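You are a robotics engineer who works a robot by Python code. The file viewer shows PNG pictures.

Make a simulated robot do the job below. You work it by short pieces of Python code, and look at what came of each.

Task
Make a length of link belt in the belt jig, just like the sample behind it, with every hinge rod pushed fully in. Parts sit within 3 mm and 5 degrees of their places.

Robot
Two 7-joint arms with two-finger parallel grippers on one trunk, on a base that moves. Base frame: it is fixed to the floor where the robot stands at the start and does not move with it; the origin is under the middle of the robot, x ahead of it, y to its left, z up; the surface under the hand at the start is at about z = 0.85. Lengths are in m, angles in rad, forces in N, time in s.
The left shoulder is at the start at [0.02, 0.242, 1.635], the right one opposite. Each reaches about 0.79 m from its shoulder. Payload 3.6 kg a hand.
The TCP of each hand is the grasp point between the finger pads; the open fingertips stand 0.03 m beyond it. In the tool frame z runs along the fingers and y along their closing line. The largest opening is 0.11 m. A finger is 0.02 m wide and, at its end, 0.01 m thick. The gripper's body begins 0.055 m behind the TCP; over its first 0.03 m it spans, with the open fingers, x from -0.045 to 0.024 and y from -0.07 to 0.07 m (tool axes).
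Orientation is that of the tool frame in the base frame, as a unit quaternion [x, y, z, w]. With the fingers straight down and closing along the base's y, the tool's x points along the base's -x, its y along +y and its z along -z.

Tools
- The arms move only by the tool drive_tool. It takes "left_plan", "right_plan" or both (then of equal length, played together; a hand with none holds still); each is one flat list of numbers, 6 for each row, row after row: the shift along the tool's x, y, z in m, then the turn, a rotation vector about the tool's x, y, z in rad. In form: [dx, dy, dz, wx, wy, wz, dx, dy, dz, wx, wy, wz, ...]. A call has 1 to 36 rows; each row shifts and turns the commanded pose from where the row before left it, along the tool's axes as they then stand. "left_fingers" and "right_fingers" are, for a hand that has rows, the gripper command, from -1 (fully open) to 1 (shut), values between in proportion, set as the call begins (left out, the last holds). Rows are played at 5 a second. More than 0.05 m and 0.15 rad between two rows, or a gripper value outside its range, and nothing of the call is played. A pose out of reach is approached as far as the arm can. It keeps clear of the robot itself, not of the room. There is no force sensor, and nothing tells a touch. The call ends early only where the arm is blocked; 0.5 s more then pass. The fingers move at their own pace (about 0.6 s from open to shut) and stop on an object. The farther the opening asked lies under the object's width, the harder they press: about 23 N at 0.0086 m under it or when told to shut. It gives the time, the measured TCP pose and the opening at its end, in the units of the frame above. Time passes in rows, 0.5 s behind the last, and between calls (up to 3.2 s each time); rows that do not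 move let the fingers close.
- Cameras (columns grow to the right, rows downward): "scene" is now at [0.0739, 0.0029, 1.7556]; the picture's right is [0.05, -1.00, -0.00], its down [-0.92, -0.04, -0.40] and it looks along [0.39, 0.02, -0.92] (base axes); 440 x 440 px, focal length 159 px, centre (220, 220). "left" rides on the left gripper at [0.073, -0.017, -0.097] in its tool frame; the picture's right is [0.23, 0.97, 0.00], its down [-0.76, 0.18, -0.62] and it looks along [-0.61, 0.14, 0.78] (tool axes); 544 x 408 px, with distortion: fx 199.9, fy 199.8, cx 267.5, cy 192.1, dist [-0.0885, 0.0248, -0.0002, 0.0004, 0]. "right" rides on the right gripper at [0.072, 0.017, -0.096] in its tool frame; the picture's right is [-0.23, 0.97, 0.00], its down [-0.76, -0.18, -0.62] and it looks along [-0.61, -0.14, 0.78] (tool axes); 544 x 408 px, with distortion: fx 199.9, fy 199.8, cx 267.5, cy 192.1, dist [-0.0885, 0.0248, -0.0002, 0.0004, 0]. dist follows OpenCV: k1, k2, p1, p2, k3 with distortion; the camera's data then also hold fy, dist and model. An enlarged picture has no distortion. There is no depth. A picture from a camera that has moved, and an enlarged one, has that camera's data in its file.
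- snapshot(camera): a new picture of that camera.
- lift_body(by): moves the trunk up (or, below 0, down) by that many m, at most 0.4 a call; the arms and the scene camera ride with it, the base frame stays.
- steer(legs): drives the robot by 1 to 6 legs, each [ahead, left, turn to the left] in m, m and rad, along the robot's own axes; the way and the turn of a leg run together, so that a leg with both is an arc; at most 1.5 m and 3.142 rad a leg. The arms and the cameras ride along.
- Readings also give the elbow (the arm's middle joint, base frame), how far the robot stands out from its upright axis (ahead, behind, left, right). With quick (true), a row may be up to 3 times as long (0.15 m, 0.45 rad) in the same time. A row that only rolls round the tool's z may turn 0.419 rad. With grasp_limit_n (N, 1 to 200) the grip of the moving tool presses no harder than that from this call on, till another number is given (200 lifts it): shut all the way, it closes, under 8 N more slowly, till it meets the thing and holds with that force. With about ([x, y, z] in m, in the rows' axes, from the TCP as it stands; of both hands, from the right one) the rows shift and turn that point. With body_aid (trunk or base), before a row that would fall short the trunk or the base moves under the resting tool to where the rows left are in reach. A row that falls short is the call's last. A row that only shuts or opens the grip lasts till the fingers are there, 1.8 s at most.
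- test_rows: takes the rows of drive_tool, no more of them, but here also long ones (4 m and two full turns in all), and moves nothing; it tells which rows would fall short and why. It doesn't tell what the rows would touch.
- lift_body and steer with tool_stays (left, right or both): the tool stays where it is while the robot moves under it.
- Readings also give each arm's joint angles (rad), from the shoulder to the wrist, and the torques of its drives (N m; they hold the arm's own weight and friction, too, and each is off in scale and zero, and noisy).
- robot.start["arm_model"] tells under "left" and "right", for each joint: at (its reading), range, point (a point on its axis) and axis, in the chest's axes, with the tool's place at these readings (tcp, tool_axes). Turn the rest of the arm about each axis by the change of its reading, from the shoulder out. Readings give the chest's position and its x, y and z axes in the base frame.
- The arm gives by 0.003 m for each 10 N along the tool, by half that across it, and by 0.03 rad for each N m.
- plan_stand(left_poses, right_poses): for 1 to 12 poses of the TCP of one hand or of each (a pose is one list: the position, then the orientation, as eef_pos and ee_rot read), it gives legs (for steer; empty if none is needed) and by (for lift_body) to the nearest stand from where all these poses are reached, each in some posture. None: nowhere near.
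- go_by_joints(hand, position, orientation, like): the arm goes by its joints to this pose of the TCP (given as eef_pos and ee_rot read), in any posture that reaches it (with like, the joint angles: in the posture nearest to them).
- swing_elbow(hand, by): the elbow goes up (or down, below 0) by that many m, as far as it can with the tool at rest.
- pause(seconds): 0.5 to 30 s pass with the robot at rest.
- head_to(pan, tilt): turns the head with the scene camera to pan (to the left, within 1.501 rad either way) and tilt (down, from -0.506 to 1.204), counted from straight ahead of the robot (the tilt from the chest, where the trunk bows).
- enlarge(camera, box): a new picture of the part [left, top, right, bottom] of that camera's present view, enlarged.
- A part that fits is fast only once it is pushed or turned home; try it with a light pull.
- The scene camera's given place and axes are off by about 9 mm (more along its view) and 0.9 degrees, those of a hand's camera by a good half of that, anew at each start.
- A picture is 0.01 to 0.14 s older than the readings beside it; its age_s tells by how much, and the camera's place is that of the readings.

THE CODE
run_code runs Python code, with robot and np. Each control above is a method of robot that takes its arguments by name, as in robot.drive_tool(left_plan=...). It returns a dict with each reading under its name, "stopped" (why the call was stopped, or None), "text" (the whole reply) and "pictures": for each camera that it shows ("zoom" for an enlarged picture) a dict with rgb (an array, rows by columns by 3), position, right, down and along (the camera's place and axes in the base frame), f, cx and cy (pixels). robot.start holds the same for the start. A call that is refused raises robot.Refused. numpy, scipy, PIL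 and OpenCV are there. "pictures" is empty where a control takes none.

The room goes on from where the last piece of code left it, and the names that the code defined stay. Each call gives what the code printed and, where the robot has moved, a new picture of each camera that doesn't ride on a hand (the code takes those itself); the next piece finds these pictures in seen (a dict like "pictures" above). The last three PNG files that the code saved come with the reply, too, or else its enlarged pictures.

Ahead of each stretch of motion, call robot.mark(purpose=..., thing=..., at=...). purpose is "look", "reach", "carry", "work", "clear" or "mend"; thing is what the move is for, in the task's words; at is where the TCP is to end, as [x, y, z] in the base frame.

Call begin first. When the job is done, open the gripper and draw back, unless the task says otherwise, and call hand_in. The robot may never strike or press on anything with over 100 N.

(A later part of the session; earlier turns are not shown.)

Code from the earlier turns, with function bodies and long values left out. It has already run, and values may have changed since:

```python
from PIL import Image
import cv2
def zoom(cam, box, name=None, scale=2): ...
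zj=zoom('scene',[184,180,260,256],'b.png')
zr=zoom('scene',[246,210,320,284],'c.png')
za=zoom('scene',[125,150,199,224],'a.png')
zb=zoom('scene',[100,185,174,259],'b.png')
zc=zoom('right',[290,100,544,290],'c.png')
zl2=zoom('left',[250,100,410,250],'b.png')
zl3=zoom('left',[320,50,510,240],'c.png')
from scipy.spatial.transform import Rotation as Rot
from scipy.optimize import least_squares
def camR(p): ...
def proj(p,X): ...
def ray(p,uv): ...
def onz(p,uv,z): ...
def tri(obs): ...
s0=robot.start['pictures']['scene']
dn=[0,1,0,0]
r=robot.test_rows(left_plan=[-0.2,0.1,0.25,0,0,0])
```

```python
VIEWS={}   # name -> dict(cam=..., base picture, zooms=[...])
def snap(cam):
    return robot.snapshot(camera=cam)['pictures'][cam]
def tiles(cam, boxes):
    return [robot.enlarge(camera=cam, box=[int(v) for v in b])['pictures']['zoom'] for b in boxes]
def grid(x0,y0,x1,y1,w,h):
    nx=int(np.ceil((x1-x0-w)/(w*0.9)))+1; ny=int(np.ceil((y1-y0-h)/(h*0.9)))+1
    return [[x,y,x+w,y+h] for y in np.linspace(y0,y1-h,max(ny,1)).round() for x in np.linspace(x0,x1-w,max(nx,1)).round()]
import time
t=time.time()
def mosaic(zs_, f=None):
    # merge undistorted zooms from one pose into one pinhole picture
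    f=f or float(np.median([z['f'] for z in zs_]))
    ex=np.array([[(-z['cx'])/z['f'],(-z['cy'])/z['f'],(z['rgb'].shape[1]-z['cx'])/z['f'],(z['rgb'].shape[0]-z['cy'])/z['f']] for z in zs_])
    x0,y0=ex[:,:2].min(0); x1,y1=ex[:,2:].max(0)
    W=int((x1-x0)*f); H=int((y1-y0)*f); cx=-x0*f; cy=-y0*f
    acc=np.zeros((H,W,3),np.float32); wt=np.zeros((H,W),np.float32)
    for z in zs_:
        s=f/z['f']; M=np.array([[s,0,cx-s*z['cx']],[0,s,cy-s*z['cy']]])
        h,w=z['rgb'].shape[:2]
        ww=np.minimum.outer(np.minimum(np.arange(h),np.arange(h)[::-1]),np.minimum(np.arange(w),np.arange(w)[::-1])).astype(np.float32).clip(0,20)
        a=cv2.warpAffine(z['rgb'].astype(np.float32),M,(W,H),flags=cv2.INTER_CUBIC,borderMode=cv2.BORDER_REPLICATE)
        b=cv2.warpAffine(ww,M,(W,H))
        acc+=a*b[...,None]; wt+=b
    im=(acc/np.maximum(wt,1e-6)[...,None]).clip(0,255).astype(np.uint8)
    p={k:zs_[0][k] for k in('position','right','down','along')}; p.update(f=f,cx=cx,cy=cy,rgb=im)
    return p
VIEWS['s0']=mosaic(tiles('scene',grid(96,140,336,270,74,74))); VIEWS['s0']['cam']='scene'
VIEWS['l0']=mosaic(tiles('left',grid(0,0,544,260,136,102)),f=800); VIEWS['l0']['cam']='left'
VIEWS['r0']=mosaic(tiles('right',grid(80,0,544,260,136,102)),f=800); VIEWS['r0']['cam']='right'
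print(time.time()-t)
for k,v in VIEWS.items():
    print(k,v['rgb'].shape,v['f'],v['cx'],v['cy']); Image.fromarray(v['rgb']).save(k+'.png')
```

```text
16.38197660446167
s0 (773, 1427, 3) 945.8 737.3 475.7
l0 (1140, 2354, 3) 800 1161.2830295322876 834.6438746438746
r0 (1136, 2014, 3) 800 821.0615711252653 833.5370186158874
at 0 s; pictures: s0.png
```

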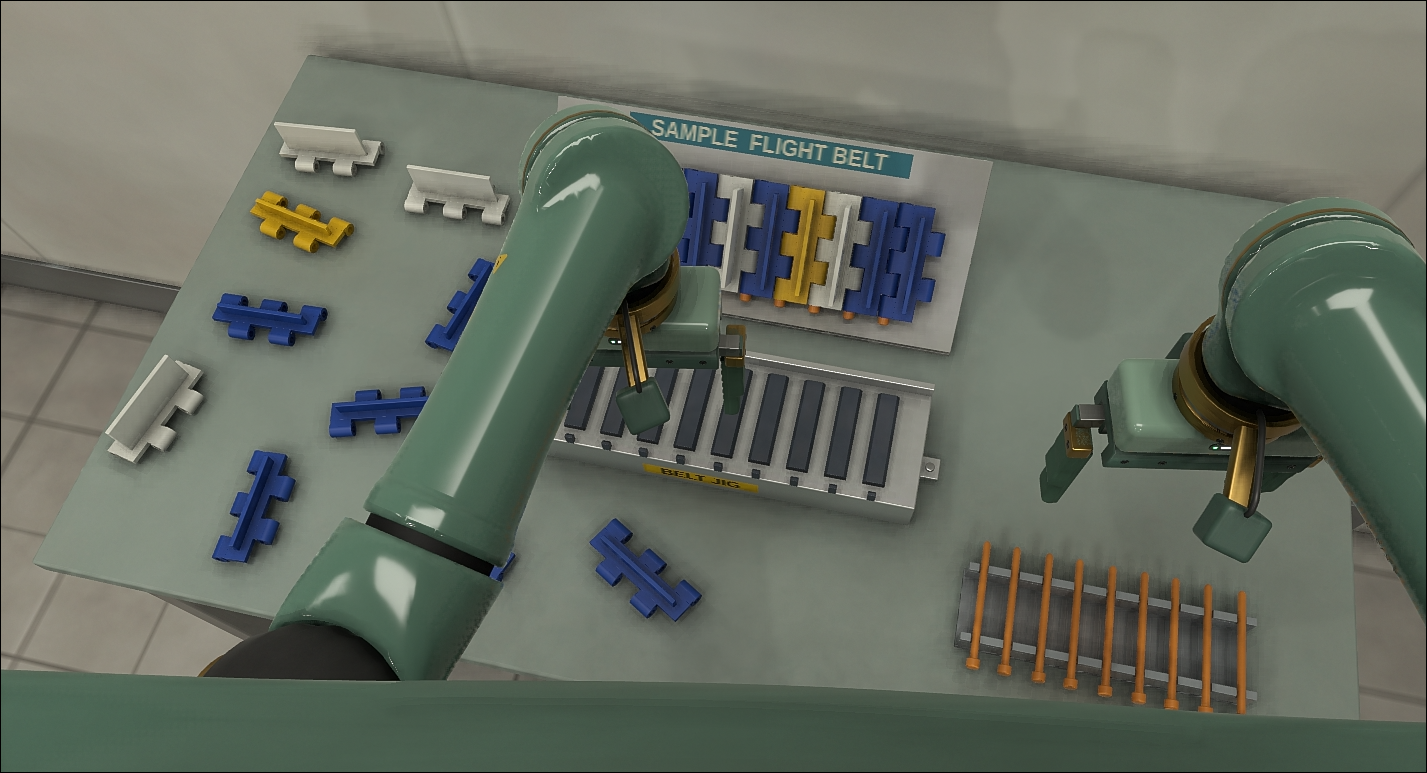

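View /workdir/runs/start0/l0.png

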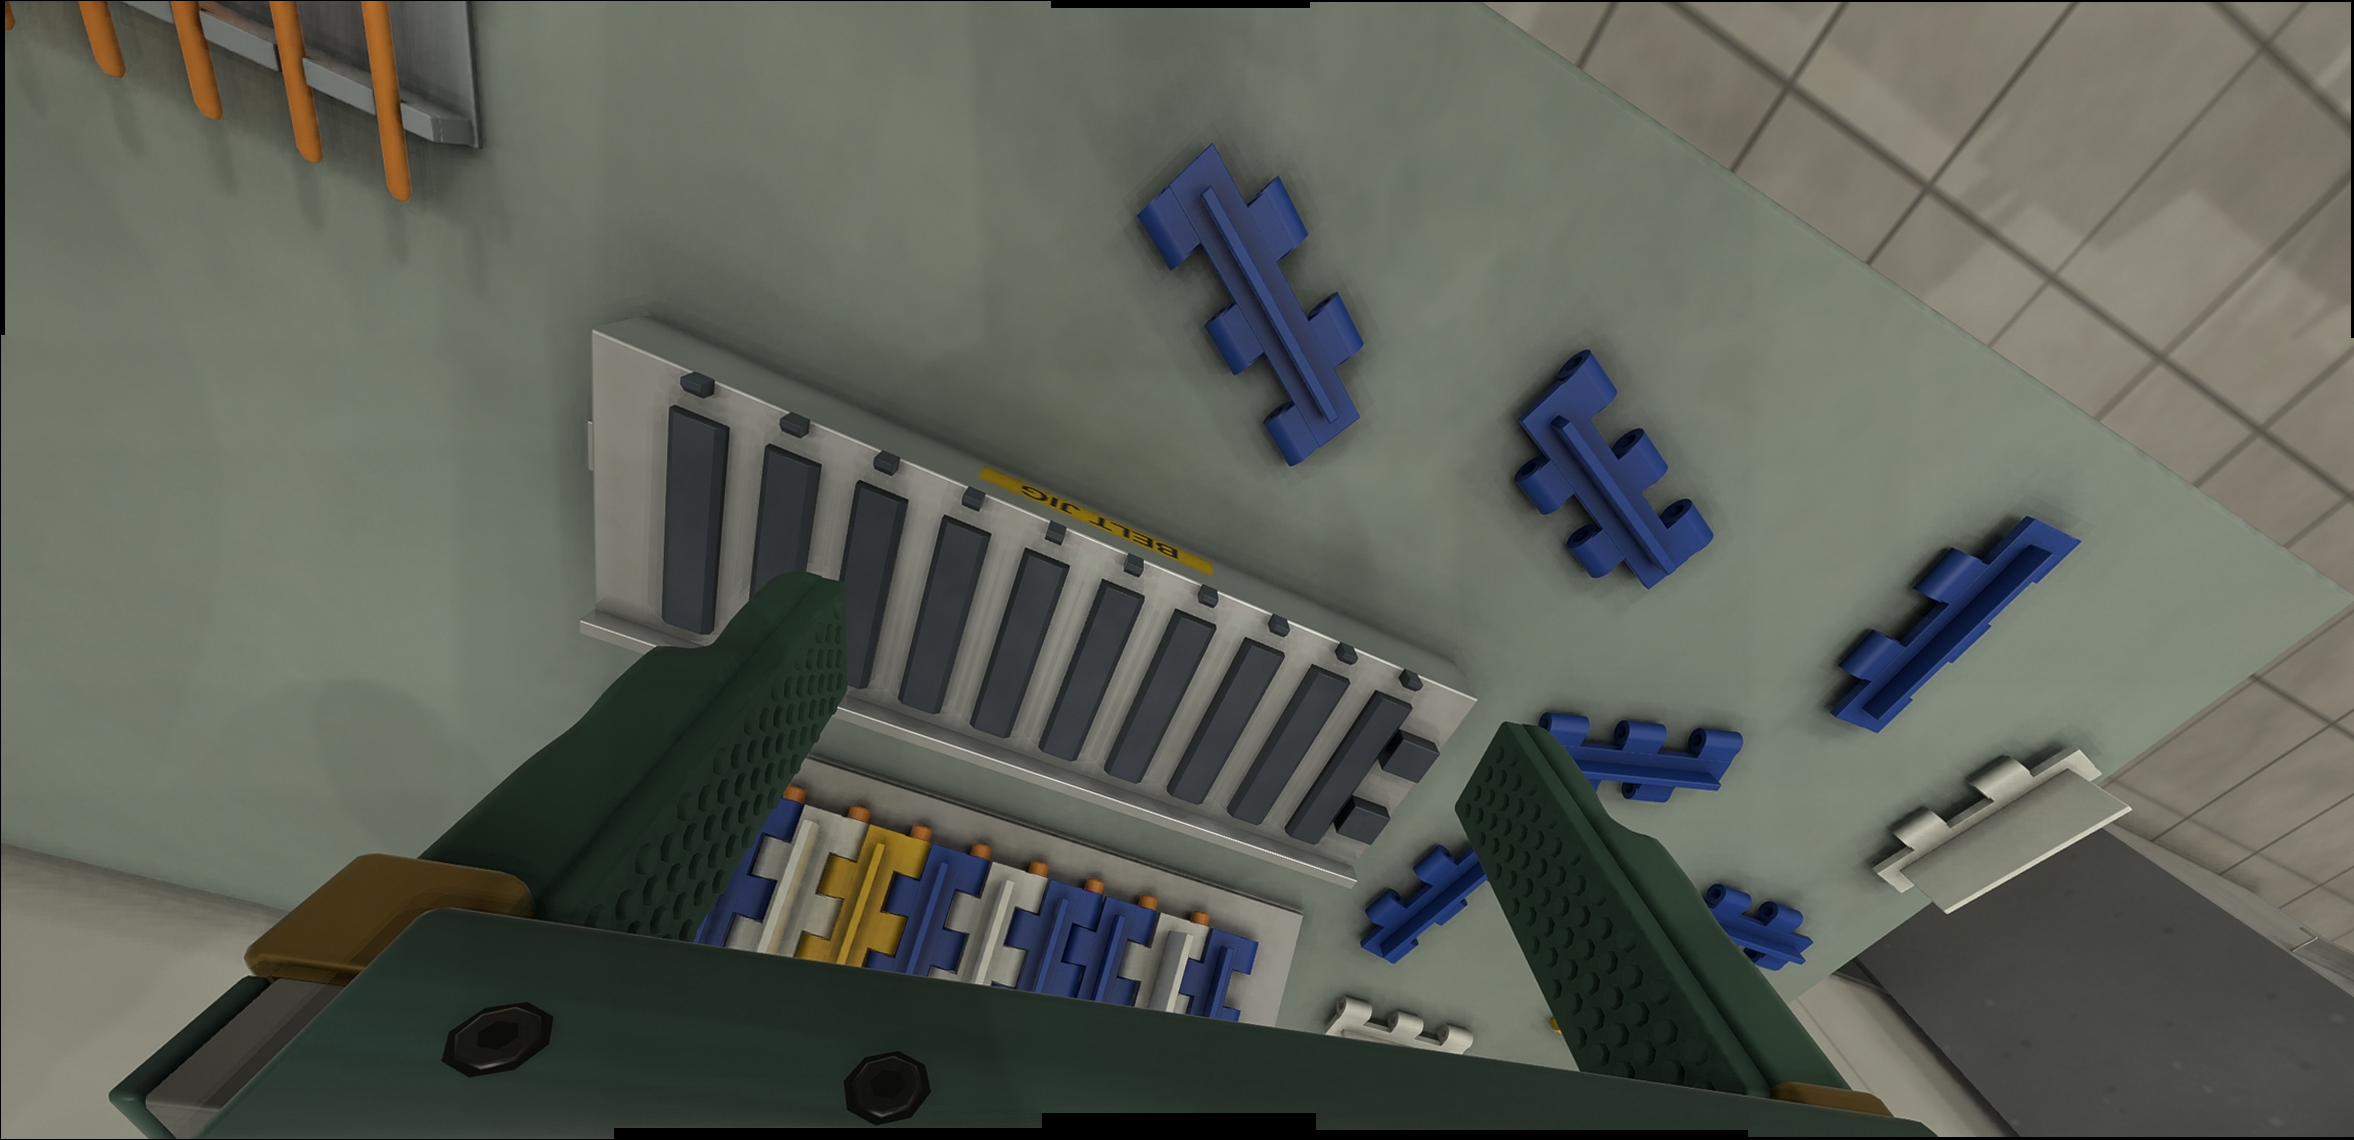

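View /workdir/runs/start0/r0.png

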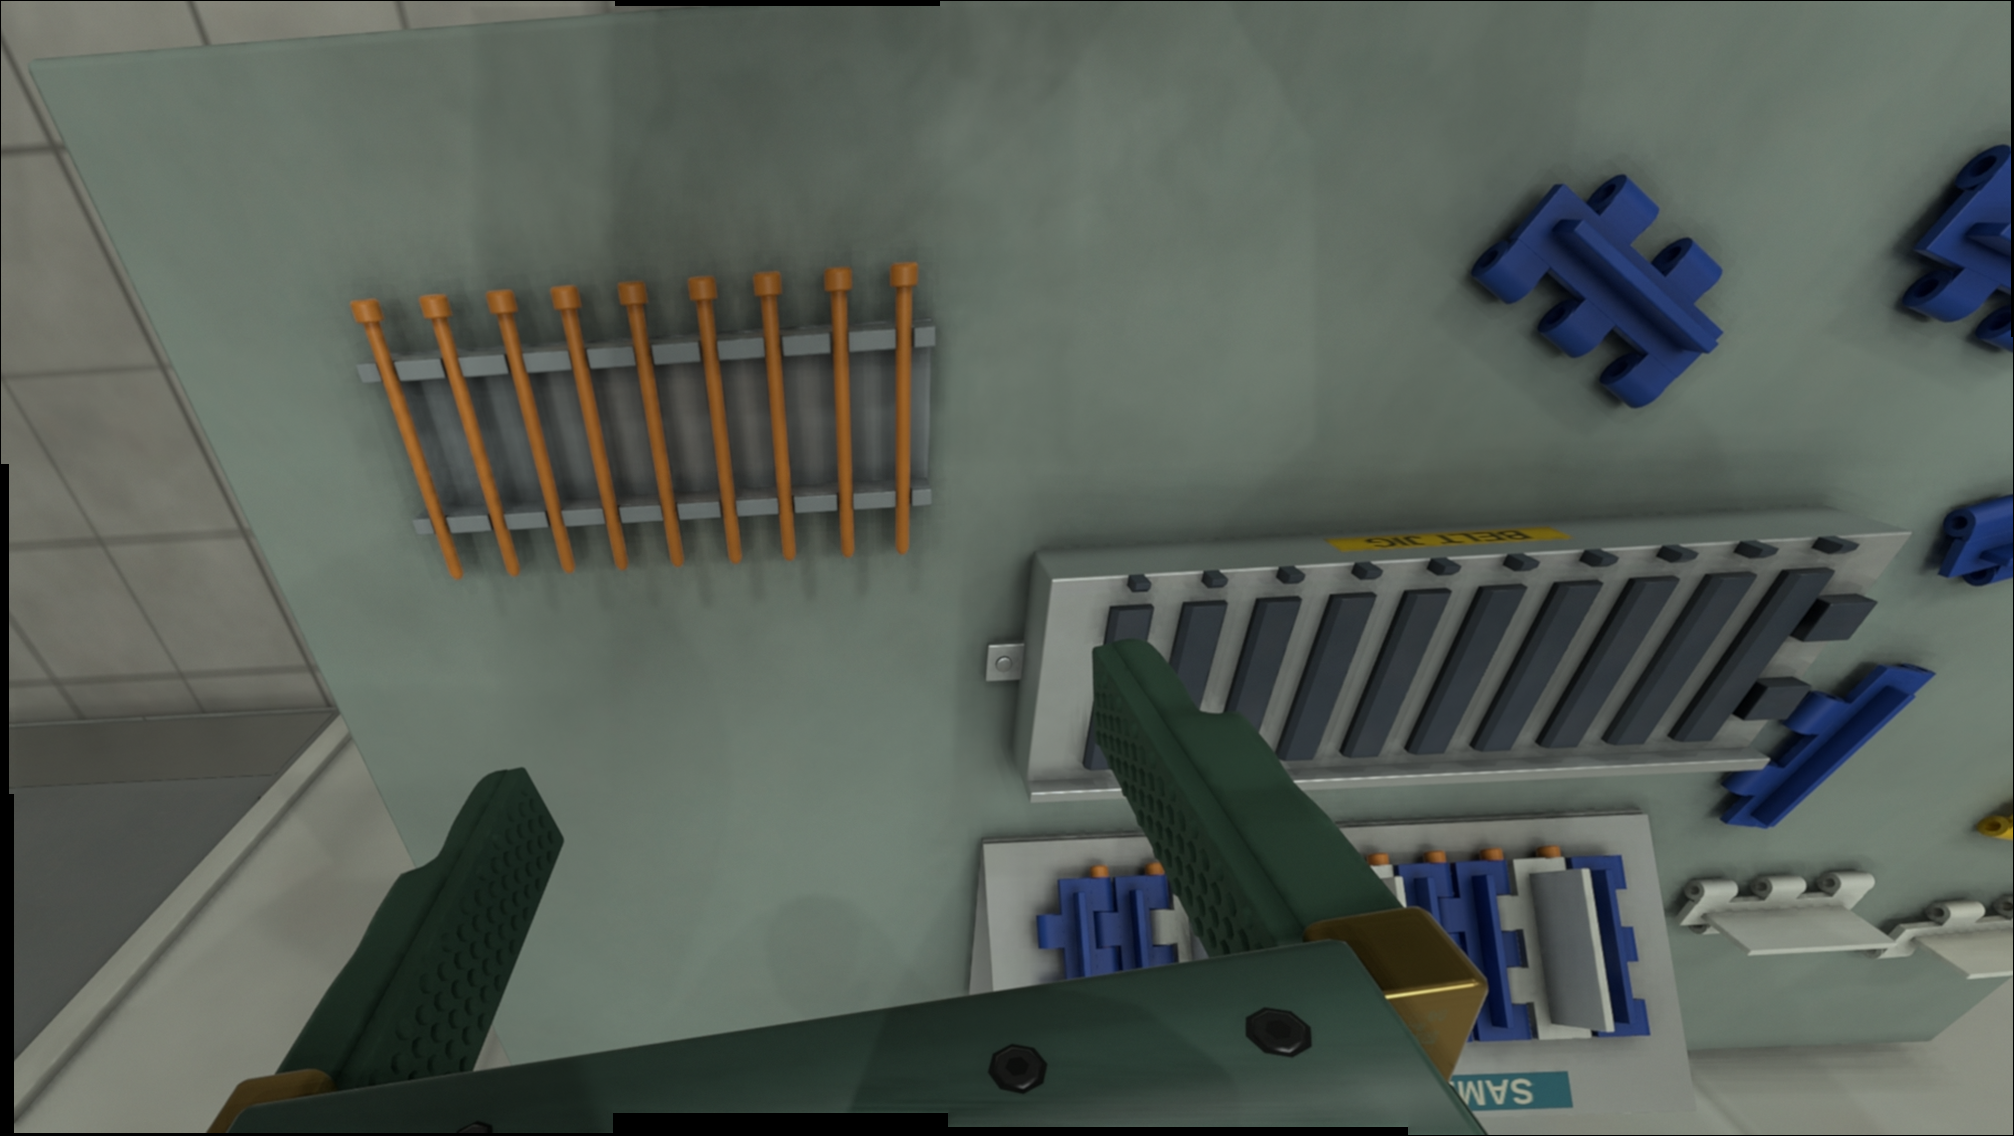

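```python
PT={
'jNR':{'s0':(914,509),'l0':(594,331),'r0':(1053,579)},
'jNL':{'l0':(1477,699),'r0':(1910,533)},
'wR':{'s0':(934,388),'l0':(581,622),'r0':(1031,795)},
'wL':{'l0':(1356,881),'r0':(1769,762)},
'sNR':{'s0':(951,352),'r0':(983,841)},
'sNL':{'l0':(1303,913),'r0':(1648,814)},
't1':{'s0':(987,544),'l0':(401,196),'r0':(902,551)},
't2':{'s0':(1017,550),'l0':(312,158),'r0':(848,554)},
't3':{'s0':(1049,556),'l0':(212,116),'r0':(789,558)},
't4':{'s0':(1080,562),'l0':(115,73),'r0':(736,562)},
't9':{'s0':(1242,593),'r0':(457,577)},
'h1':{'s0':(973,663),'r0':(904,274)},
'h6':{'s0':(1139,697),'r0':(566,297)},
'A1':{'s0':(589,543),'l0':(1360,417),'r0':(1722,333)},
'A2':{'s0':(677,620),'l0':(1213,144),'r0':(1562,185)},
'B1':{'l0':(1521,421),'r0':(1915,247)},
'tNL':{'s0':(35,564),'l0':(2358,597)},
'W3a':{'s0':(166,356),'l0':(1948,912)},
'W3b':{'s0':(107,430),'l0':(2131,809)},
'C1':{'s0':(287,455),'l0':(1832,713)},
'C2':{'s0':(246,561),'l0':(2028,517)},
'W2a':{'s0':(407,166),'r0':(1890,949)},
'W2b':{'s0':(490,176),'r0':(1751,952)},
'bolt':{'s0':(930,468),'r0':(1004,662)},
}
def corr(p,d):
    # d: shift (3) and turn (3) in the camera's own axes
    R=camR(p); R2=R@Rot.from_rotvec(d[3:6]).as_matrix()
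    q=dict(p); q['position']=p['position']+R@d[:3]; q['right'],q['down'],q['along']=R2.T
    return q
names=list(PT); vs=['s0','l0','r0']
X0=np.array([tri([(VIEWS[v],uv) for v,uv in PT[n].items()])[0] for n in names])
sig={'s0':[.006,.006,.01,.01,.01,.01],'l0':[.003]*3+[.006]*3,'r0':[.003]*3+[.006]*3}
def res(x):
    C={v:corr(VIEWS[v],x[6*i:6*i+6]) for i,v in enumerate(vs)}; X=x[18:].reshape(-1,3); o=[]
    for n,P in zip(names,X):
        for v,uv in PT[n].items(): o+=list((proj(C[v],P)[0]-uv)/1.2)
    for i,v in enumerate(vs): o+=list(x[6*i:6*i+6]/sig[v])
    g=lambda n:X[names.index(n)]
    for a,b in [('jNR','jNL'),('wR','wL'),('t1','t9'),('t1','h1'),('h1','h6'),('A1','C1'),('A2','C2'),('A1','A2'),('A1','B1'),('W3a','W2a'),('W3b','W2b')]: o.append((g(a)[2]-g(b)[2])/0.001)
    return np.array(o)
s=least_squares(res,np.r_[np.zeros(18),X0.ravel()],loss='soft_l1')
print(s.cost, s.x[:18].reshape(3,6))
XP=dict(zip(names,s.x[18:].reshape(-1,3)))
for n in names: print(n,XP[n])
C0={v:corr(VIEWS[v],s.x[6*i:6*i+6]) for i,v in enumerate(vs)}
d=XP['jNL']-XP['jNR']; print('jig len',np.linalg.norm(d),np.degrees(np.arctan2(-d[0],d[1])), 'link w',np.linalg.norm(XP['A1']-XP['A2']),np.linalg.norm(XP['C1']-XP['C2']),'rod pitch',np.linalg.norm(XP['t1']-XP['t9'])/8)
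```

```text
26.414005255450846 [[-0.001  -0.0051  0.0014  0.0083 -0.0137  0.0099]
 [-0.0014  0.0001  0.004  -0.0082 -0.0003 -0.0016]
 [-0.0001 -0.0013 -0.0166  0.004   0.0057 -0.0015]]
jNR [ 0.4283 -0.1386  0.8953]
jNL [0.5015 0.2858 0.8952]
wR [ 0.554  -0.1609  0.9106]
wL [0.6271 0.2643 0.9108]
sNR [ 0.6272 -0.1896  0.8593]
sNL [0.705  0.2648 0.8612]
t1 [ 0.4021 -0.2125  0.8771]
t2 [ 0.3972 -0.241   0.8773]
t3 [ 0.3923 -0.2722  0.877 ]
t4 [ 0.3872 -0.3005  0.8772]
t9 [ 0.3617 -0.4509  0.877 ]
h1 [ 0.2826 -0.1919  0.8772]
h6 [ 0.2572 -0.3403  0.8773]
A1 [0.3925 0.1821 0.8631]
A2 [0.3157 0.0899 0.8634]
B1 [0.3768 0.2557 0.8606]
tNL [0.3536 0.7471 0.8522]
W3a [0.5677 0.6415 0.9079]
W3b [0.4759 0.6743 0.909 ]
C1 [0.477  0.5107 0.8632]
C2 [0.3593 0.5231 0.8632]
W2a [0.8322 0.4327 0.9077]
W2b [0.8126 0.3348 0.9091]
bolt [ 0.4893 -0.1626  0.859 ]
jig len 0.4306017637477805 -9.791282945298697 link w 0.11999209786109732 0.11833135362405886 rod pitch 0.030225869932596728
at 0 s; pictures: none, as the robot has not moved
```

```python
def ortho(p,c,yaw,half,z,res=0.00025,grid_mm=10):
    # top view: up = local x (forward), left = local y
    nu=int(2*half[0]/res); nv=int(2*half[1]/res)
    uu=half[0]-np.arange(nu)*res; vv=half[1]-np.arange(nv)*res
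    U,V=np.meshgrid(uu,vv,indexing='ij'); cs,sn=np.cos(yaw),np.sin(yaw)
    X=np.c_[c[0]+cs*U.ravel()-sn*V.ravel(), c[1]+sn*U.ravel()+cs*V.ravel(), np.full(U.size,z)]
    m=proj(p,X).astype(np.float32)
    im=cv2.remap(p['rgb'],m[:,0].reshape(nu,nv),m[:,1].reshape(nu,nv),cv2.INTER_CUBIC)
    im=(255*(im/255.)**0.7).astype(np.uint8)
    if grid_mm:
        ov=im.copy()
        for k in range(-50,51):
            a=k*grid_mm/1000
            if abs(a)<half[0]:
                r=int(round((half[0]-a)/res)); cv2.line(ov,(0,r),(nv,r),(255,0,0),1); cv2.putText(im,str(k*grid_mm),(0,r-2),0,0.35,(255,255,0),1)
            if abs(a)<half[1]:
                q=int(round((half[1]-a)/res)); cv2.line(ov,(q,0),(q,nu),(255,0,0),1); cv2.putText(im,str(k*grid_mm),(q+2,10),0,0.35,(255,255,0),1)
        im=cv2.addWeighted(im,0.7,ov,0.3,0)
    return im
def save(im,n): Image.fromarray(im).save(n)
d=XP['A1']-XP['A2']; yA=np.arctan2(d[1],d[0])-np.pi
cA=(XP['A1']+XP['A2'])/2+0.0095*np.array([-np.sin(yA),np.cos(yA),0])
print(cA,np.degrees(yA))
save(np.hstack([ortho(C0[v],cA,yA,(0.075,0.04),0.8632,res=0.00018) for v in vs]),'a.png')
yJ=np.radians(-9.79); cJ=(XP['jNR']+XP['jNL'])/2+0.066*np.array([np.cos(yJ),np.sin(yJ),0]); print(cJ)
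save(np.vstack([ortho(C0[v],cJ,yJ,(0.085,0.235),0.903,res=0.00033) for v in ['l0','r0']]),'b.png')
```

```text
[0.3614 0.1299 0.8633] -129.81064383940466
[0.5299 0.0624 0.8952]
at 0 s; pictures: a.png, b.png
```

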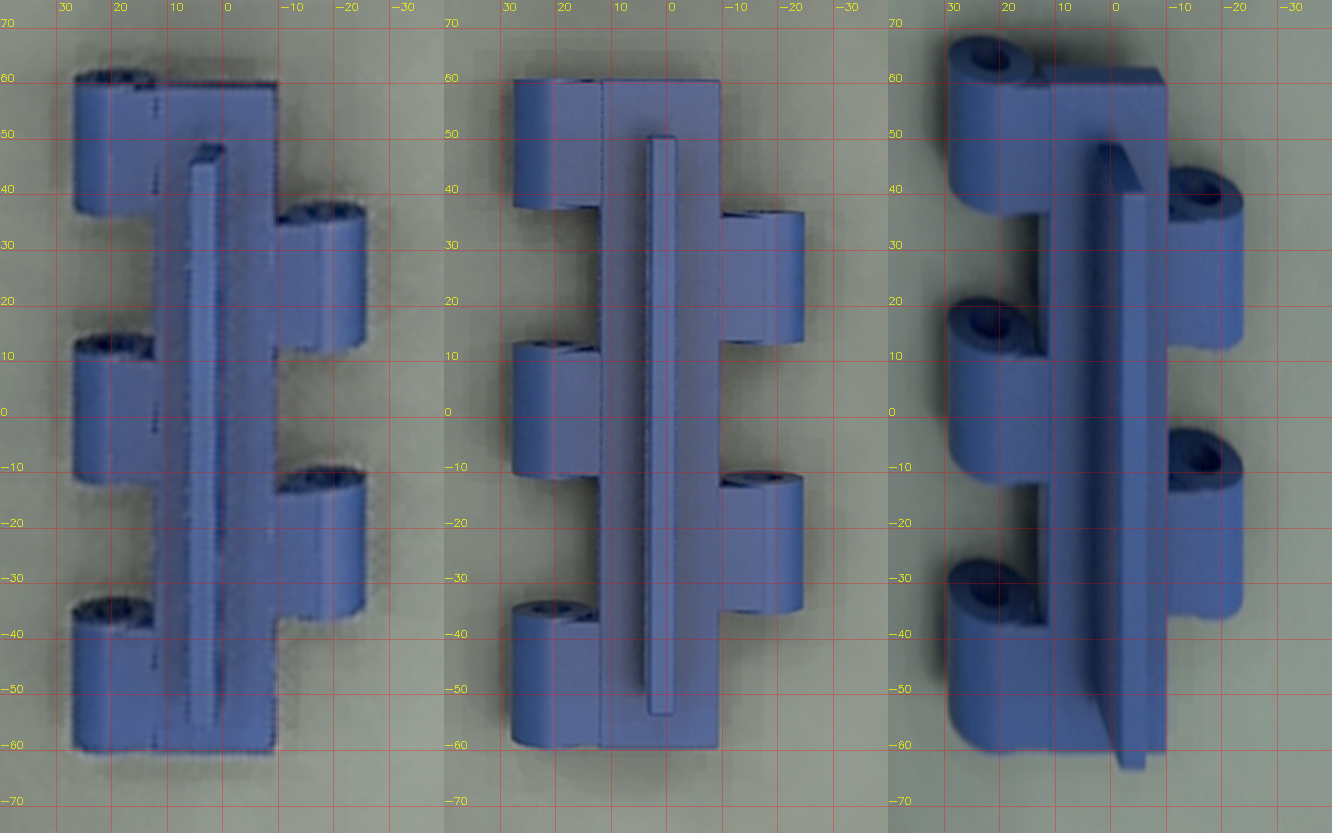

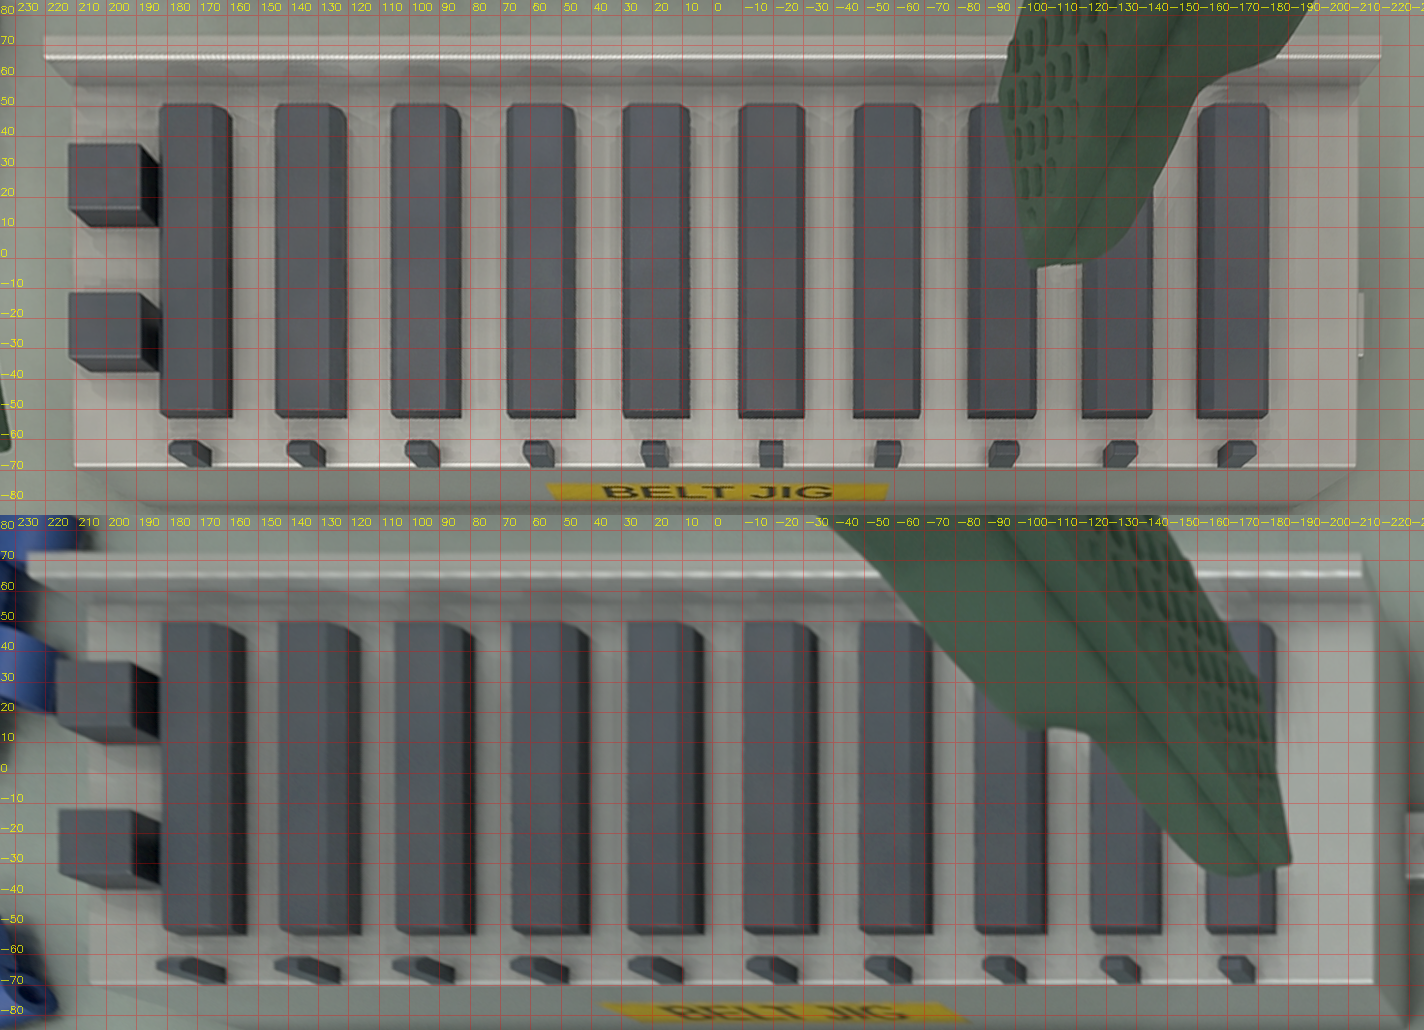

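```python
src=r'''
import numpy as np, cv2
from scipy.spatial.transform import Rotation as Rot
from scipy.spatial import ConvexHull
from scipy.optimize import least_squares
from PIL import Image
def Rz(a): c,s=np.cos(a),np.sin(a); return np.array([[c,-s,0],[s,c,0],[0,0,1.]])
def RV(v): return Rot.from_rotvec(v).as_matrix()
class G:
    """edge samples and convex solids of a part, in mm"""
    def __init__(s,cam=None,solids=False): s.P=[];s.T=[];s.L=[];s.S=[];s.cam=cam;s.solids=solids
    def line(s,a,b,n,lab=''):
        a=np.array(a,float);b=np.array(b,float); t=(np.arange(n)+1)/(n+1)
        s.P.append(a+np.outer(t,b-a)); d=b-a; s.T.append(np.tile(d/(np.linalg.norm(d)+1e-9),(n,1))); s.L+=[lab]*n
    def hull(s,V):
        if s.solids: s.S.append(np.unique(ConvexHull(np.array(V,float)).equations.round(6),axis=0))
    def boxs(s,x0,x1,y0,y1,z0,z1):
        if s.solids: s.S.append(np.array([[1,0,0,-max(x0,x1)],[-1,0,0,min(x0,x1)],[0,1,0,-max(y0,y1)],[0,-1,0,min(y0,y1)],[0,0,1,-max(z0,z1)],[0,0,-1,min(z0,z1)]],float))
    def cyls(s,x0,x1,y,z,r):
        if s.solids:
            a=np.arange(20)*np.pi/10; c,sn=np.cos(a),np.sin(a)
            s.S.append(np.vstack([np.c_[0*a,c,sn,-(c*y+sn*z+r*0.985)],[[1,0,0,-max(x0,x1)],[-1,0,0,min(x0,x1)]]]))
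    def arc(s,x,y,z,r,a0,a1,n,lab=''):
        a=a0+(a1-a0)*(np.arange(n)+.5)/n
        s.P.append(np.c_[np.full(n,x),y+r*np.cos(a),z+r*np.sin(a)]); s.T.append(np.c_[0*a,-np.sin(a),np.cos(a)]); s.L+=[lab]*n
    def sil(s,x0,x1,y,z,r,n,lab='',side=0):
        if s.cam is None: d=np.array([0,1000.])
        else: d=s.cam[1:]-[y,z]
        D=np.linalg.norm(d); b=np.arctan2(d[1],d[0]); g=np.arccos(min(r/D,1))
        for a in (b+g,b-g):
            yy=y+r*np.cos(a); zz=z+r*np.sin(a)
            bad=side!=0 and np.cos(a)*side<0.05
            s.line([x0,yy,zz],[x1,yy,zz],n,'x' if bad else lab)
    def out(s): return np.vstack(s.P)/1000,np.vstack(s.T),np.array(s.L),s.S
def link_geom(q,g,kind):
    P=q['P']/2; W=q['W']/2; r=q['rk']; pw=q['pw']; zt=2*r; zb=zt-q['tp']; k=q['W']/5; gp=q['gap']/2
    fl=q['fl']/2; ft=q['ft']/2; zf=zt+(q['hw'] if kind=='w' else q['hy'] if kind=='y' else q['hb'])
    K3=[(-W,-1.5*k-gp),(-.5*k+gp,.5*k-gp),(1.5*k+gp,W)]; K2=[(-1.5*k+gp,-.5*k-gp),(.5*k+gp,1.5*k-gp)]
    g.boxs(-W,W,-pw,pw,zb,zt); g.boxs(-fl,fl,-ft,ft,zt,zf)
    for sd,K in ((1,K3),(-1,K2)):
        for x0,x1 in K:
            g.cyls(x0,x1,sd*P,r,r); g.boxs(x0,x1,sd*pw,sd*P,zt-q['tn'],zt)
            g.sil(x0,x1,sd*P,r,r,6,'sil',sd)
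            for x in (x0,x1):
                if sd>0: g.arc(x,P,r,r,-2.4,np.pi/2,9,'karc')
                else: g.arc(x,-P,r,r,np.pi/2,np.pi+2.4,9,'karc')
                g.arc(x,sd*P,r,q['rb'],0,2*np.pi,8,'bore')
                g.line([x,sd*pw,zt],[x,sd*P,zt],2,'neck')
        xs=[-W]+[v for ab in K for v in ab]+[W]
        for i in range(0,len(xs),2):
            if sd>0 and i in(0,6): continue
            g.line([xs[i],sd*pw,zt],[xs[i+1],sd*pw,zt],6,'ptop'); g.line([xs[i],sd*pw,zb],[xs[i+1],sd*pw,zb],6,'pbot')
        g.line([-fl,sd*ft,zf],[fl,sd*ft,zf],14,'ftop')
    for e in(-1,1):
        g.line([e*W,-pw,zt],[e*W,pw,zt],6,'pend'); g.line([e*W,-pw,zb],[e*W,pw,zb],6,'pendb'); g.line([e*W,-pw,zb],[e*W,-pw,zt],2,'pv')
        g.line([e*fl,-ft,zf],[e*fl,ft,zf],3,'fend')
        for sd in(-1,1): g.line([e*fl,sd*ft,zt],[e*fl,sd*ft,zf],8 if kind=='w' else 3,'fv')
def occluded(C,X,S,eps=0.25):
    # C camera, X points (mm), S list of plane sets
    D=X-C; Ln=np.linalg.norm(D,axis=1); occ=np.zeros(len(X),bool)
    for E in S:
        a=E[:,:3]@C+E[:,3]+0.06; b=D@E[:,:3].T
        with np.errstate(divide='ignore',invalid='ignore'): t=-a/b
        t0=np.where(b<0,t,-np.inf).max(1); t1=np.where(b>0,t,np.inf).min(1)
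        par=((np.abs(b)<1e-12)&(a>0)).any(1)
        occ|=(~par)&(t0<t1)&(t1>0)&(t0<1-eps/Ln)
    return occ
def edge_search(img,uv,nrm,R,sm=1.0,thr=2.0):
    st=0.5; s=np.arange(-R-4*sm,R+4*sm+1e-6,st); tg=np.c_[-nrm[:,1],nrm[:,0]]
    acc=0
    for o in(-2,-1,0,1,2):
        m=(uv[:,None,:]+tg[:,None,:]*o+nrm[:,None,:]*s[None,:,None]).astype(np.float32)
        acc=acc+cv2.remap(img,m[...,0],m[...,1],cv2.INTER_LINEAR,borderMode=cv2.BORDER_REPLICATE).astype(np.float32)/5
    from scipy.ndimage import gaussian_filter1d
    gr=np.linalg.norm(gaussian_filter1d(acc,sm/st,axis=1,order=1)/st,axis=2)
    pk=np.zeros_like(gr,bool); pk[:,1:-1]=(gr[:,1:-1]>=gr[:,:-2])&(gr[:,1:-1]>gr[:,2:]); pk&=np.abs(s)[None]<=R
    sc=np.where(pk&(gr>thr),np.sqrt(gr)*np.exp(-0.5*(s/(0.8*R))**2)[None],0)
    i=sc.argmax(1).clip(1,len(s)-2); k=np.arange(len(uv)); ok=sc.max(1)>0
    a,b,c=gr[k,i-1],gr[k,i],gr[k,i+1]; den=a-2*b+c
    off=s[i]+st*np.where(np.abs(den)>1e-9,0.5*(a-c)/np.where(np.abs(den)>1e-9,den,1),0).clip(-1,1)
    return off,b,ok
'''
open('vis.py','w').write(src); exec(src)
SH=dict(P=38.1,W=120.,rk=7.,pw=11.,tp=6.,tn=4.,gap=1.,fl=100.,ft=5.,hw=44.,hb=14.,hy=14.,rb=3.8)
def from_flight(p,a,b,z,side):
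    A,B=onz(p,[a,b],z); c=(A+B)/2; d=B-A; y=np.arctan2(d[1],d[0])
    if np.dot([-np.sin(y),np.cos(y)],side)<0: y+=np.pi
    return np.array([c[0],c[1],(y+np.pi)%(2*np.pi)-np.pi]),np.linalg.norm(d)
LK={}
for n,v,a,b,z,sd in [('A','l0',(1206,190),(1333,419),.878,(1,-1)),('B','l0',(1562,420),(1669,573),.878,(-1,1)),('C','s0',(263,456),(229,541),.878,(0,1)),('E','s0',(217,310),(303,323),.878,(1,0)),('Y','s0',(254,199),(333,231),.878,(1,0)),('W1','s0',(275,124),(355,130),.908,(1,0)),('W2','s0',(407,167),(490,177),.908,(-1,0)),('W3','s0',(166,356),(108,430),.908,(0,1)),('F','r0',(1765,825),(1921,682),.878,(0,1))]:
    LK[n],L=from_flight(C0[v],a,b,z,sd); print(n,LK[n][:2],np.degrees(LK[n][2]),L)
a,b=onz(C0['s0'],[(335,405),(425,399)],.878); d=(b-a)/np.linalg.norm(b-a); c=a+d*.05; LK['D']=np.array([c[0],c[1],np.arctan2(-d[1],-d[0])]); print(LK['D'])
KIND={n:('w' if n[0]=='W' else 'y' if n=='Y' else 'b') for n in LK}
def draw_link(p,n,im,z0=0.85):
    R=Rz(LK[n][2]); t=np.r_[LK[n][:2],z0]; cl=R.T@(p['position']-t)*1000
    g=G(cl,True); link_geom(SH,g,KIND[n]); P,T,L,S=g.out(); ok=~occluded(cl,P*1000,S)&(L!='x')
    for u in proj(p,P[ok]@R.T+t): cv2.circle(im,(int(round(u[0])),int(round(u[1]))),1,(255,0,0),-1)
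im=C0['s0']['rgb'].copy()
for n in LK: draw_link(C0['s0'],n,im)
save(cv2.resize(im[100:650,80:740],None,fx=2,fy=2),'a.png')
```

```text
A [0.3618 0.1284] -130.10874662823596 0.09949305011751518
B [0.3962 0.311 ] 60.49379200175682 0.10273154922883851
C [0.4219 0.5324] -6.6609512275164375 0.09429992778421381
E [0.6375 0.5729] -97.71744957969815 0.10127870686262942
Y [0.7776 0.5686] -112.5631066591935 0.11257166084015625
W1 [0.8828 0.5538] -93.78598515893519 0.09773656210621973
W2 [0.8202 0.3837] 83.23516239065539 0.09911779256712078
W3 [0.5224 0.6578] -21.2371803314627 0.09447558460865518
F [0.6658 0.3468] -20.52662932403743 0.10840269199500824
[0.5362 0.4152 1.6822]
at 0 s; pictures: a.png
```

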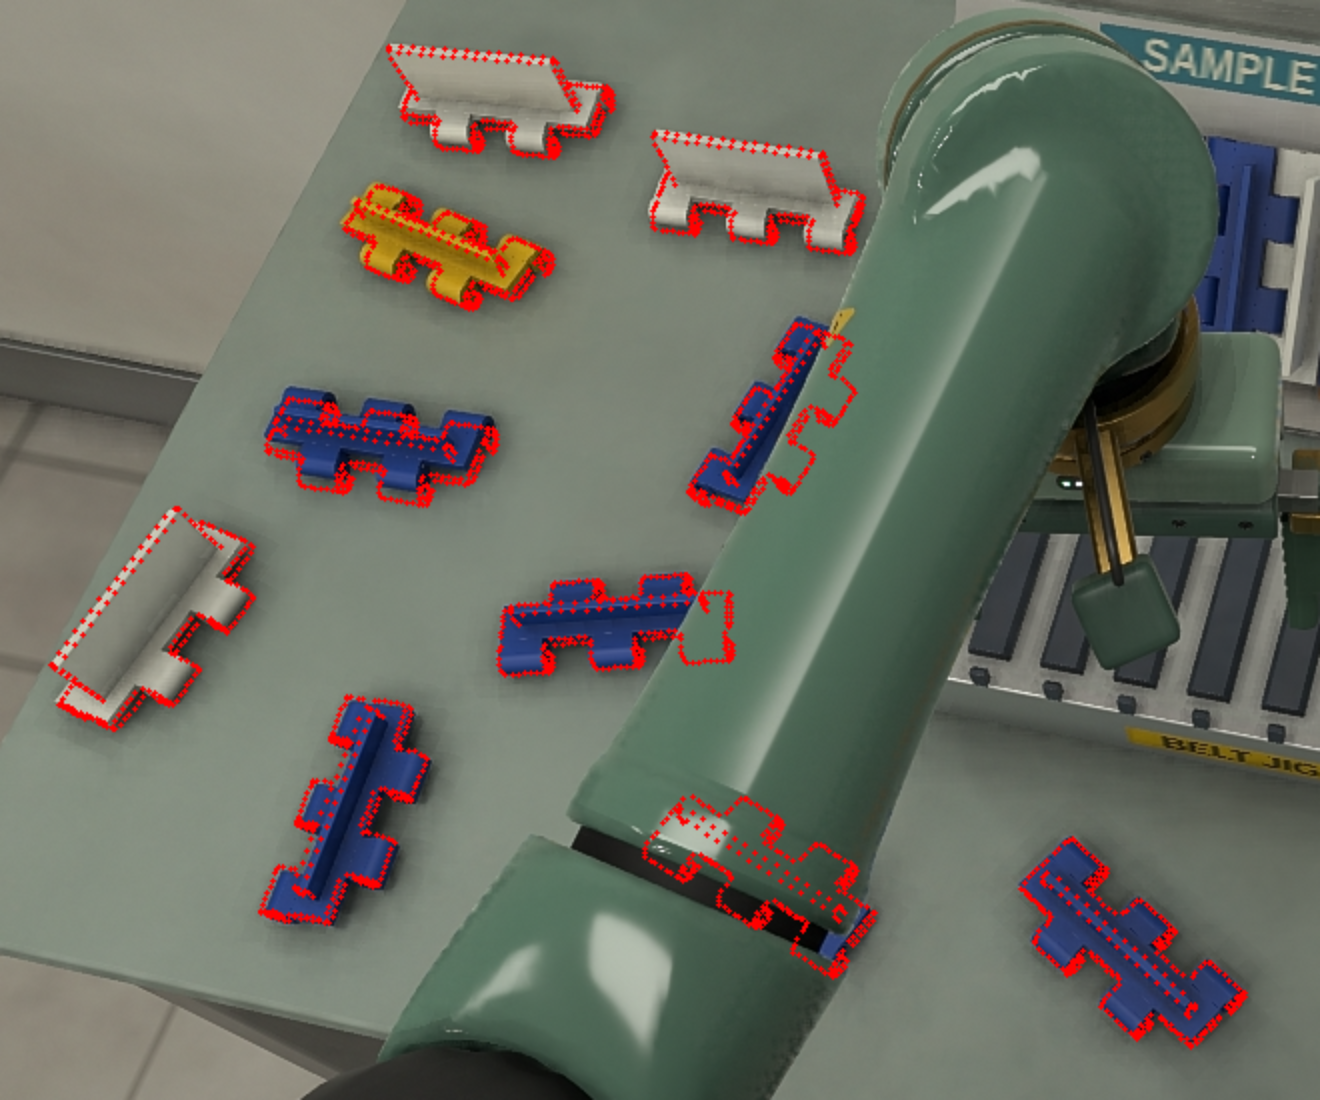

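```python
src=r'''
AM=robot.start['arm_model']
def fk(hand,q,full=False):
    m=AM[hand]; R=np.eye(3); t=np.zeros(3); ax=[];pt=[]
    for i in range(7):
        a=np.array(m['axis'][i]); a=a/np.linalg.norm(a); p=np.array(m['point'][i])
        ax.append(R@a); pt.append(R@p+t)
        Ri=RV(a*(q[i]-m['at'][i])); t=R@(p-Ri@p)+t; R=R@Ri
    P=R@np.array(m['tcp'])+t; Rt=R@np.array(m['tool_axes']).T
    return (P,Rt,np.array(ax),np.array(pt)) if full else (P,Rt)
def Rdown(yaw,tilt=0.):
    # fingers down, closing along the yawed y; tilt>0 leans the fingertips forward
    return Rz(yaw)@RV([0,-tilt,0])@np.diag([-1.,1,-1])
def quat(R): return [float(v) for v in Rot.from_matrix(R).as_quat()]
def ik(hand,P,R,q0,it=60,pull=0.05):
    q=np.array(q0,float); lim=np.array(AM[hand]['range']); mid=lim.mean(1); span=lim[:,1]-lim[:,0]
    for k in range(it):
        p,r,ax,pt=fk(hand,q,True); e=np.r_[P-p,0.3*Rot.from_matrix(R@r.T).as_rotvec()]
        J=np.vstack([np.cross(ax,p-pt).T,0.3*ax.T]); Ji=J.T@np.linalg.inv(J@J.T+1e-4*np.eye(6))
        u=2*(q-mid)/span
        dq=Ji@e+(np.eye(7)-Ji@J)@(-pull*u**3*4)*(k<it-10); dq*=min(1,0.3/max(abs(dq).max(),1e-9))
        q=np.clip(q+dq,lim[:,0]+.03,lim[:,1]-.03)
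    p,r,ax,pt=fk(hand,q,True)
    return q,np.linalg.norm(P-p)+0.3*np.linalg.norm(Rot.from_matrix(R@r.T).as_rotvec()),pt[3]
def ikw(hand,st,P,R,q0=None,**k):
    # st: x,y,heading,chest z
    Rb=Rz(st[2]); c=np.array([st[0],st[1],st[3]])
    q,e,el=ik(hand,Rb.T@(np.array(P)-c),Rb.T@R,AM[hand]['at'] if q0 is None else q0,**k)
    return q,e,Rb@el+c
'''
open('kin.py','w').write(src); exec(src)
uJ=np.array([np.cos(yJ),np.sin(yJ),0]); vJ=np.array([-np.sin(yJ),np.cos(yJ),0])
def slot(i): return cJ+vJ*(5.5-i)*0.0381
def edge_d(x,y): return np.dot(XP['tNL'][:2]-[x,y],uJ[:2])
def rep(hand,st,items):
    print('stand',st,'edge',round(edge_d(*st[:2]),3))
    for n,P,R in items:
        q,e,el=ikw(hand,st,P,R); print('  %-4s err %.3f'%(n,e),q.round(2),'elbow',el.round(2))
pick=lambda n,z=0.897:(n,np.r_[LK[n][:2],z],Rdown(LK[n][2]))
plc=lambda i,z=0.942:('s%d'%i,np.r_[slot(i)[:2],z],Rdown(yJ))
rep('left',[0.10,0.12,np.radians(-10),1.28],[pick(n) for n in['A','B','C','D','W3','F','E']]+[plc(1),plc(4),plc(6),plc(10)])
rep('left',[0.19,0.25,np.radians(-45),1.24],[pick(n) for n in['W1','W2','Y','E','F','A','D','W3']]+[plc(1),plc(5),plc(10)])
for P in [[pick(n) for n in['W1','W2','Y','E','F']]+[plc(5),plc(10)],[pick(n) for n in['A','B','C','D','W3']]+[plc(1),plc(4)]]:
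    print(robot.plan_stand(left_poses=[[float(v) for v in p]+quat(R) for n,p,R in P])['text'])
```

```text
stand [0.1, 0.12, np.float64(-0.17453292519943295), 1.28] edge 0.143
  A    err 0.000 [ 0.97  0.42 -1.66  2.06  1.53 -1.88  0.18] elbow [0.42 0.41 1.11]
  B    err 0.022 [-0.13 -0.37  0.23  2.27  0.74 -2.69  1.89] elbow [0.13 0.25 0.99]
  C    err 0.000 [-0.59  1.14  0.21  2.02  1.54 -1.63  0.87] elbow [0.16 0.64 1.16]
  D    err 0.030 [ 0.61 -0.37  0.95  1.77  0.07 -2.24  1.68] elbow [0.33 0.23 1.04]
  W3   err 0.000 [ 0.02  1.15 -0.11  1.32  1.68 -1.66  0.12] elbow [0.24 0.63 1.15]
  F    err 0.000 [ 0.83  0.56 -0.79  1.11  1.49 -1.89  0.74] elbow [0.4  0.46 1.11]
  E    err 0.000 [ 0.66  0.84 -0.46  0.97  1.5  -1.82 -1.14] elbow [0.35 0.55 1.12]
  s1   err 0.031 [ 0.44 -0.37  0.24  1.69  0.63 -2.7   0.86] elbow [0.29 0.22 1.03]
  s4   err 0.014 [ 0.43 -0.37 -0.12  1.55  0.84 -2.73  1.31] elbow [0.29 0.21 1.03]
  s6   err 0.000 [ 1.07  0.13 -1.34  1.37  1.7  -1.96  1.81] elbow [0.44 0.32 1.14]
  s10  err 0.077 [ 1.12 -0.37 -1.28  0.61  1.51 -1.82  1.6 ] elbow [0.39 0.17 1.16]
stand [0.19, 0.25, np.float64(-0.7853981633974483), 1.24] edge 0.077
  W1   err 0.000 [ 0.    1.12  0.23  1.03  1.66 -1.86 -0.84] elbow [0.6  0.59 1.11]
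  W2   err 0.000 [ 1.11 -0.05  1.54  1.54 -0.51 -1.9   1.36] elbow [0.58 0.22 1.1 ]
  Y    err 0.000 [-0.58  0.9   0.78  1.6   1.7  -2.03 -0.93] elbow [0.5  0.65 1.08]
  E    err 0.000 [-0.88  0.52  0.98  2.11  1.7  -2.12 -0.57] elbow [0.36 0.67 1.06]
  F    err 0.000 [-0.05  1.48 -0.45  2.16  1.61 -1.44  1.52] elbow [0.61 0.61 1.2 ]
  A    err 0.000 [ 1.17  0.31 -1.82  2.23  1.63 -1.85  1.08] elbow [0.62 0.26 1.11]
  D    err 0.068 [ 1.39 -0.37  2.26  2.48 -0.34 -1.62  0.59] elbow [0.52 0.14 1.17]
  W3   err 0.000 [-0.99  0.09  1.25  2.18  1.68 -2.12  0.33] elbow [0.24 0.63 1.06]
  s1   err 0.271 [ 0.31 -0.37  0.48  2.46  0.32 -2.83  0.9 ] elbow [0.39 0.25 0.97]
  s5   err 0.259 [ 0.29 -0.37  0.13  2.05  0.41 -2.83  1.47] elbow [0.38 0.25 0.97]
  s10  err 0.000 [ 1.1  -0.05 -1.16  1.12  1.68 -2.11  2.36] elbow [0.54 0.18 1.11]
legs: [[0.15, 0.3, 0.0], [0.0, 0.0, -1.047]]
by: -0.4
legs: [[0.075, 0.15, 0.0]]
by: -0.5
at 0 s; pictures: scene
```

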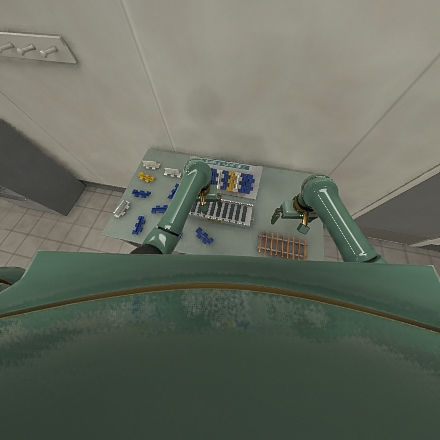

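```python
src=r'''
def _n(a): a=np.array(a,float); return a/np.linalg.norm(a)
def rotk(k,a):
    K=np.array([[0,-k[2],k[1]],[k[2],0,-k[0]],[-k[1],k[0],0]]); a=np.asarray(a,float)[...,None,None]
    return np.eye(3)+np.sin(a)*K+(1-np.cos(a))*(K@K)
def _sp1(k,p,q):
    p=p-(p@k)[...,None]*k; q=q-(q@k)[...,None]*k
    return np.arctan2(np.cross(p,q)@k,(p*q).sum(-1))
def dec3(R,a,b,c,sg):
    q=R@c; ab=a@b; den=ab*ab-1; x=np.cross(a,b)
    al=(ab*(b@c)-q@a)/den; be=(ab*(q@a)-b@c)/den; g2=(1-al**2-be**2-2*al*be*ab)/(x@x)
    z=al[:,None]*a+be[:,None]*b+sg*np.sqrt(np.maximum(g2,0))[:,None]*x
    t2=_sp1(b,np.tile(c,(len(R),1)),z); t1=_sp1(a,z,q)
    M=np.swapaxes(rotk(a,t1)@rotk(b,t2),1,2)@R; p=_n(np.cross(c,b))
    t3=_sp1(c,np.tile(p,(len(R),1)),M@p)
    return np.c_[t1,t2,t3],g2>=0
def ikall(hand,P,R,ns=72):
    m=AM[hand]; A=[_n(a) for a in m['axis']]; S=np.array(m['point'][1]); E=np.array(m['point'][3]); W0=np.array(m['point'][5]); at=np.array(m['at']); lim=np.array(m['range'])
    Rg=R@np.array(m['tool_axes']); W=P+Rg@(W0-np.array(m['tcp'])); D=np.linalg.norm(W-S)
    t=np.linspace(lim[3,0],lim[3,1],200)-at[3]; dd=np.linalg.norm(rotk(A[3],t)@(W0-E)+E-S,axis=1); i=dd.argmax()
    if D>dd[i] or D<dd[-1]: return np.zeros((0,7)),np.zeros((0,3))
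    t4=np.interp(-D,-dd[i:],t[i:]); R4=rotk(A[3],t4); w=_n(R4@(W0-E)+E-S); d=(W-S)/D
    x=np.cross(w,d); R0=rotk(_n(x),np.arctan2(np.linalg.norm(x),w@d)) if np.linalg.norm(x)>1e-9 else np.eye(3)
    Rs=rotk(d,np.arange(ns)*2*np.pi/ns)@R0; Rw=np.swapaxes(Rs@R4,1,2)@Rg; el=Rs@(E-S)+S; Q=[];EL=[]
    for s1 in(1,-1):
        a,o1=dec3(Rs,A[0],A[1],A[2],s1)
        for s2 in(1,-1):
            b,o2=dec3(Rw,A[4],A[5],A[6],s2); q=np.c_[a,np.full(ns,t4),b]+at
            q=(q+np.pi)%(2*np.pi)-np.pi; ok=o1&o2&(q>lim[:,0]).all(1)&(q<lim[:,1]).all(1)
            Q.append(q[ok]); EL.append(el[ok])
    return np.vstack(Q),np.vstack(EL)
def ikbest(hand,st,P,R,br=-1,zmin=1.0):
    Rb=Rz(st[2]); c=np.array([st[0],st[1],st[3]]); Q,EL=ikall(hand,Rb.T@(np.array(P)-c),Rb.T@R)
    if len(Q)==0: return -1,None,None
    lim=np.array(AM[hand]['range']); ELw=EL@Rb.T+c
    mg=np.minimum(Q-lim[:,0],lim[:,1]-Q); mg[:,3]=np.minimum(Q[:,3]-0.45,mg[:,3]+0.1); mg=mg.min(1)
    sg=1 if hand=='left' else -1
    ok=(ELw[:,2]>zmin)&((sg*EL[:,1]>0.2)|(EL[:,0]>0.2))&(np.sign(Q[:,5])==br if br else True)&(EL[:,2]<0.05)
    if not ok.any(): return -1,None,None
    i=np.where(ok,mg,-9).argmax(); return mg[i],Q[i],ELw[i]
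'''
open('kin.py','a').write(src); exec(src)
Q,EL=ikall('left',np.array([.45,.2,-.35]),Rdown(0.3)); print(len(Q),fk('left',Q[0])[0],fk('left',Q[-1])[1].round(3))
def score(hand,st,items): return min(ikbest(hand,st,P,R)[0] for n,P,R in items)
def search(hand,items,hs,zs,emin=0.075,ys=np.arange(-0.1,0.5,0.04),top=6):
    out=[]
    for h in hs:
        for z in zs:
            for y in ys:
                for e in (emin,0.11,0.15,0.2,0.25):
                    x=0.3536-0.1727*(0.747-y)-e/0.985; st=[x,y,np.radians(h),z]; mn=9
                    for n,P,R in items:
                        mn=min(mn,ikbest(hand,st,P,R)[0])
                        if mn<0.02: break
                    out.append((round(mn,3),round(x,3),round(y,2),h,z,e))
    out.sort(reverse=True)
    for o in out[:top]: print([float(v) for v in o])
    return out
t=time.time()
o=search('left',[pick('W1'),pick('W1',0.96),plc(10),plc(10,1.0),pick('W2'),pick('Y'),pick('E'),pick('F'),plc(5),plc(5,1.0)],[-30,-45,-60],[1.2,1.26,1.32],ys=np.arange(0.15,0.5,0.04)); print(time.time()-t)
o=search('left',[pick('W3'),plc(4),plc(1,1.0),pick('B'),pick('B',0.98),pick('C'),pick('D'),plc(1)],[0,-15,-30],[1.2,1.26,1.32],ys=np.arange(0,0.35,0.05)); print(time.time()-t)
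```

```text
62 [ 0.45  0.2  -0.35] [[-0.955 -0.296 -0.   ]
 [-0.296  0.955  0.   ]
 [ 0.     0.    -1.   ]]
[0.469, 0.188, 0.23, -45.0, 1.26, 0.075]
[0.459, 0.16, 0.27, -60.0, 1.26, 0.11]
[0.458, 0.166, 0.31, -60.0, 1.26, 0.11]
[0.442, 0.166, 0.31, -60.0, 1.32, 0.11]
[0.438, 0.126, 0.31, -60.0, 1.2, 0.15]
[0.416, 0.202, 0.31, -60.0, 1.32, 0.075]
1.084399938583374
[0.301, 0.081, 0.05, 0.0, 1.2, 0.15]
[0.293, 0.115, 0.25, -15.0, 1.32, 0.15]
[0.286, 0.165, 0.3, -15.0, 1.32, 0.11]
[0.279, 0.073, 0.3, -15.0, 1.2, 0.2]
[0.271, 0.03, 0.05, -15.0, 1.2, 0.2]
[0.271, -0.012, 0.1, -15.0, 1.2, 0.25]
3.3703908920288086
at 0 s; pictures: none, as the robot has not moved
```

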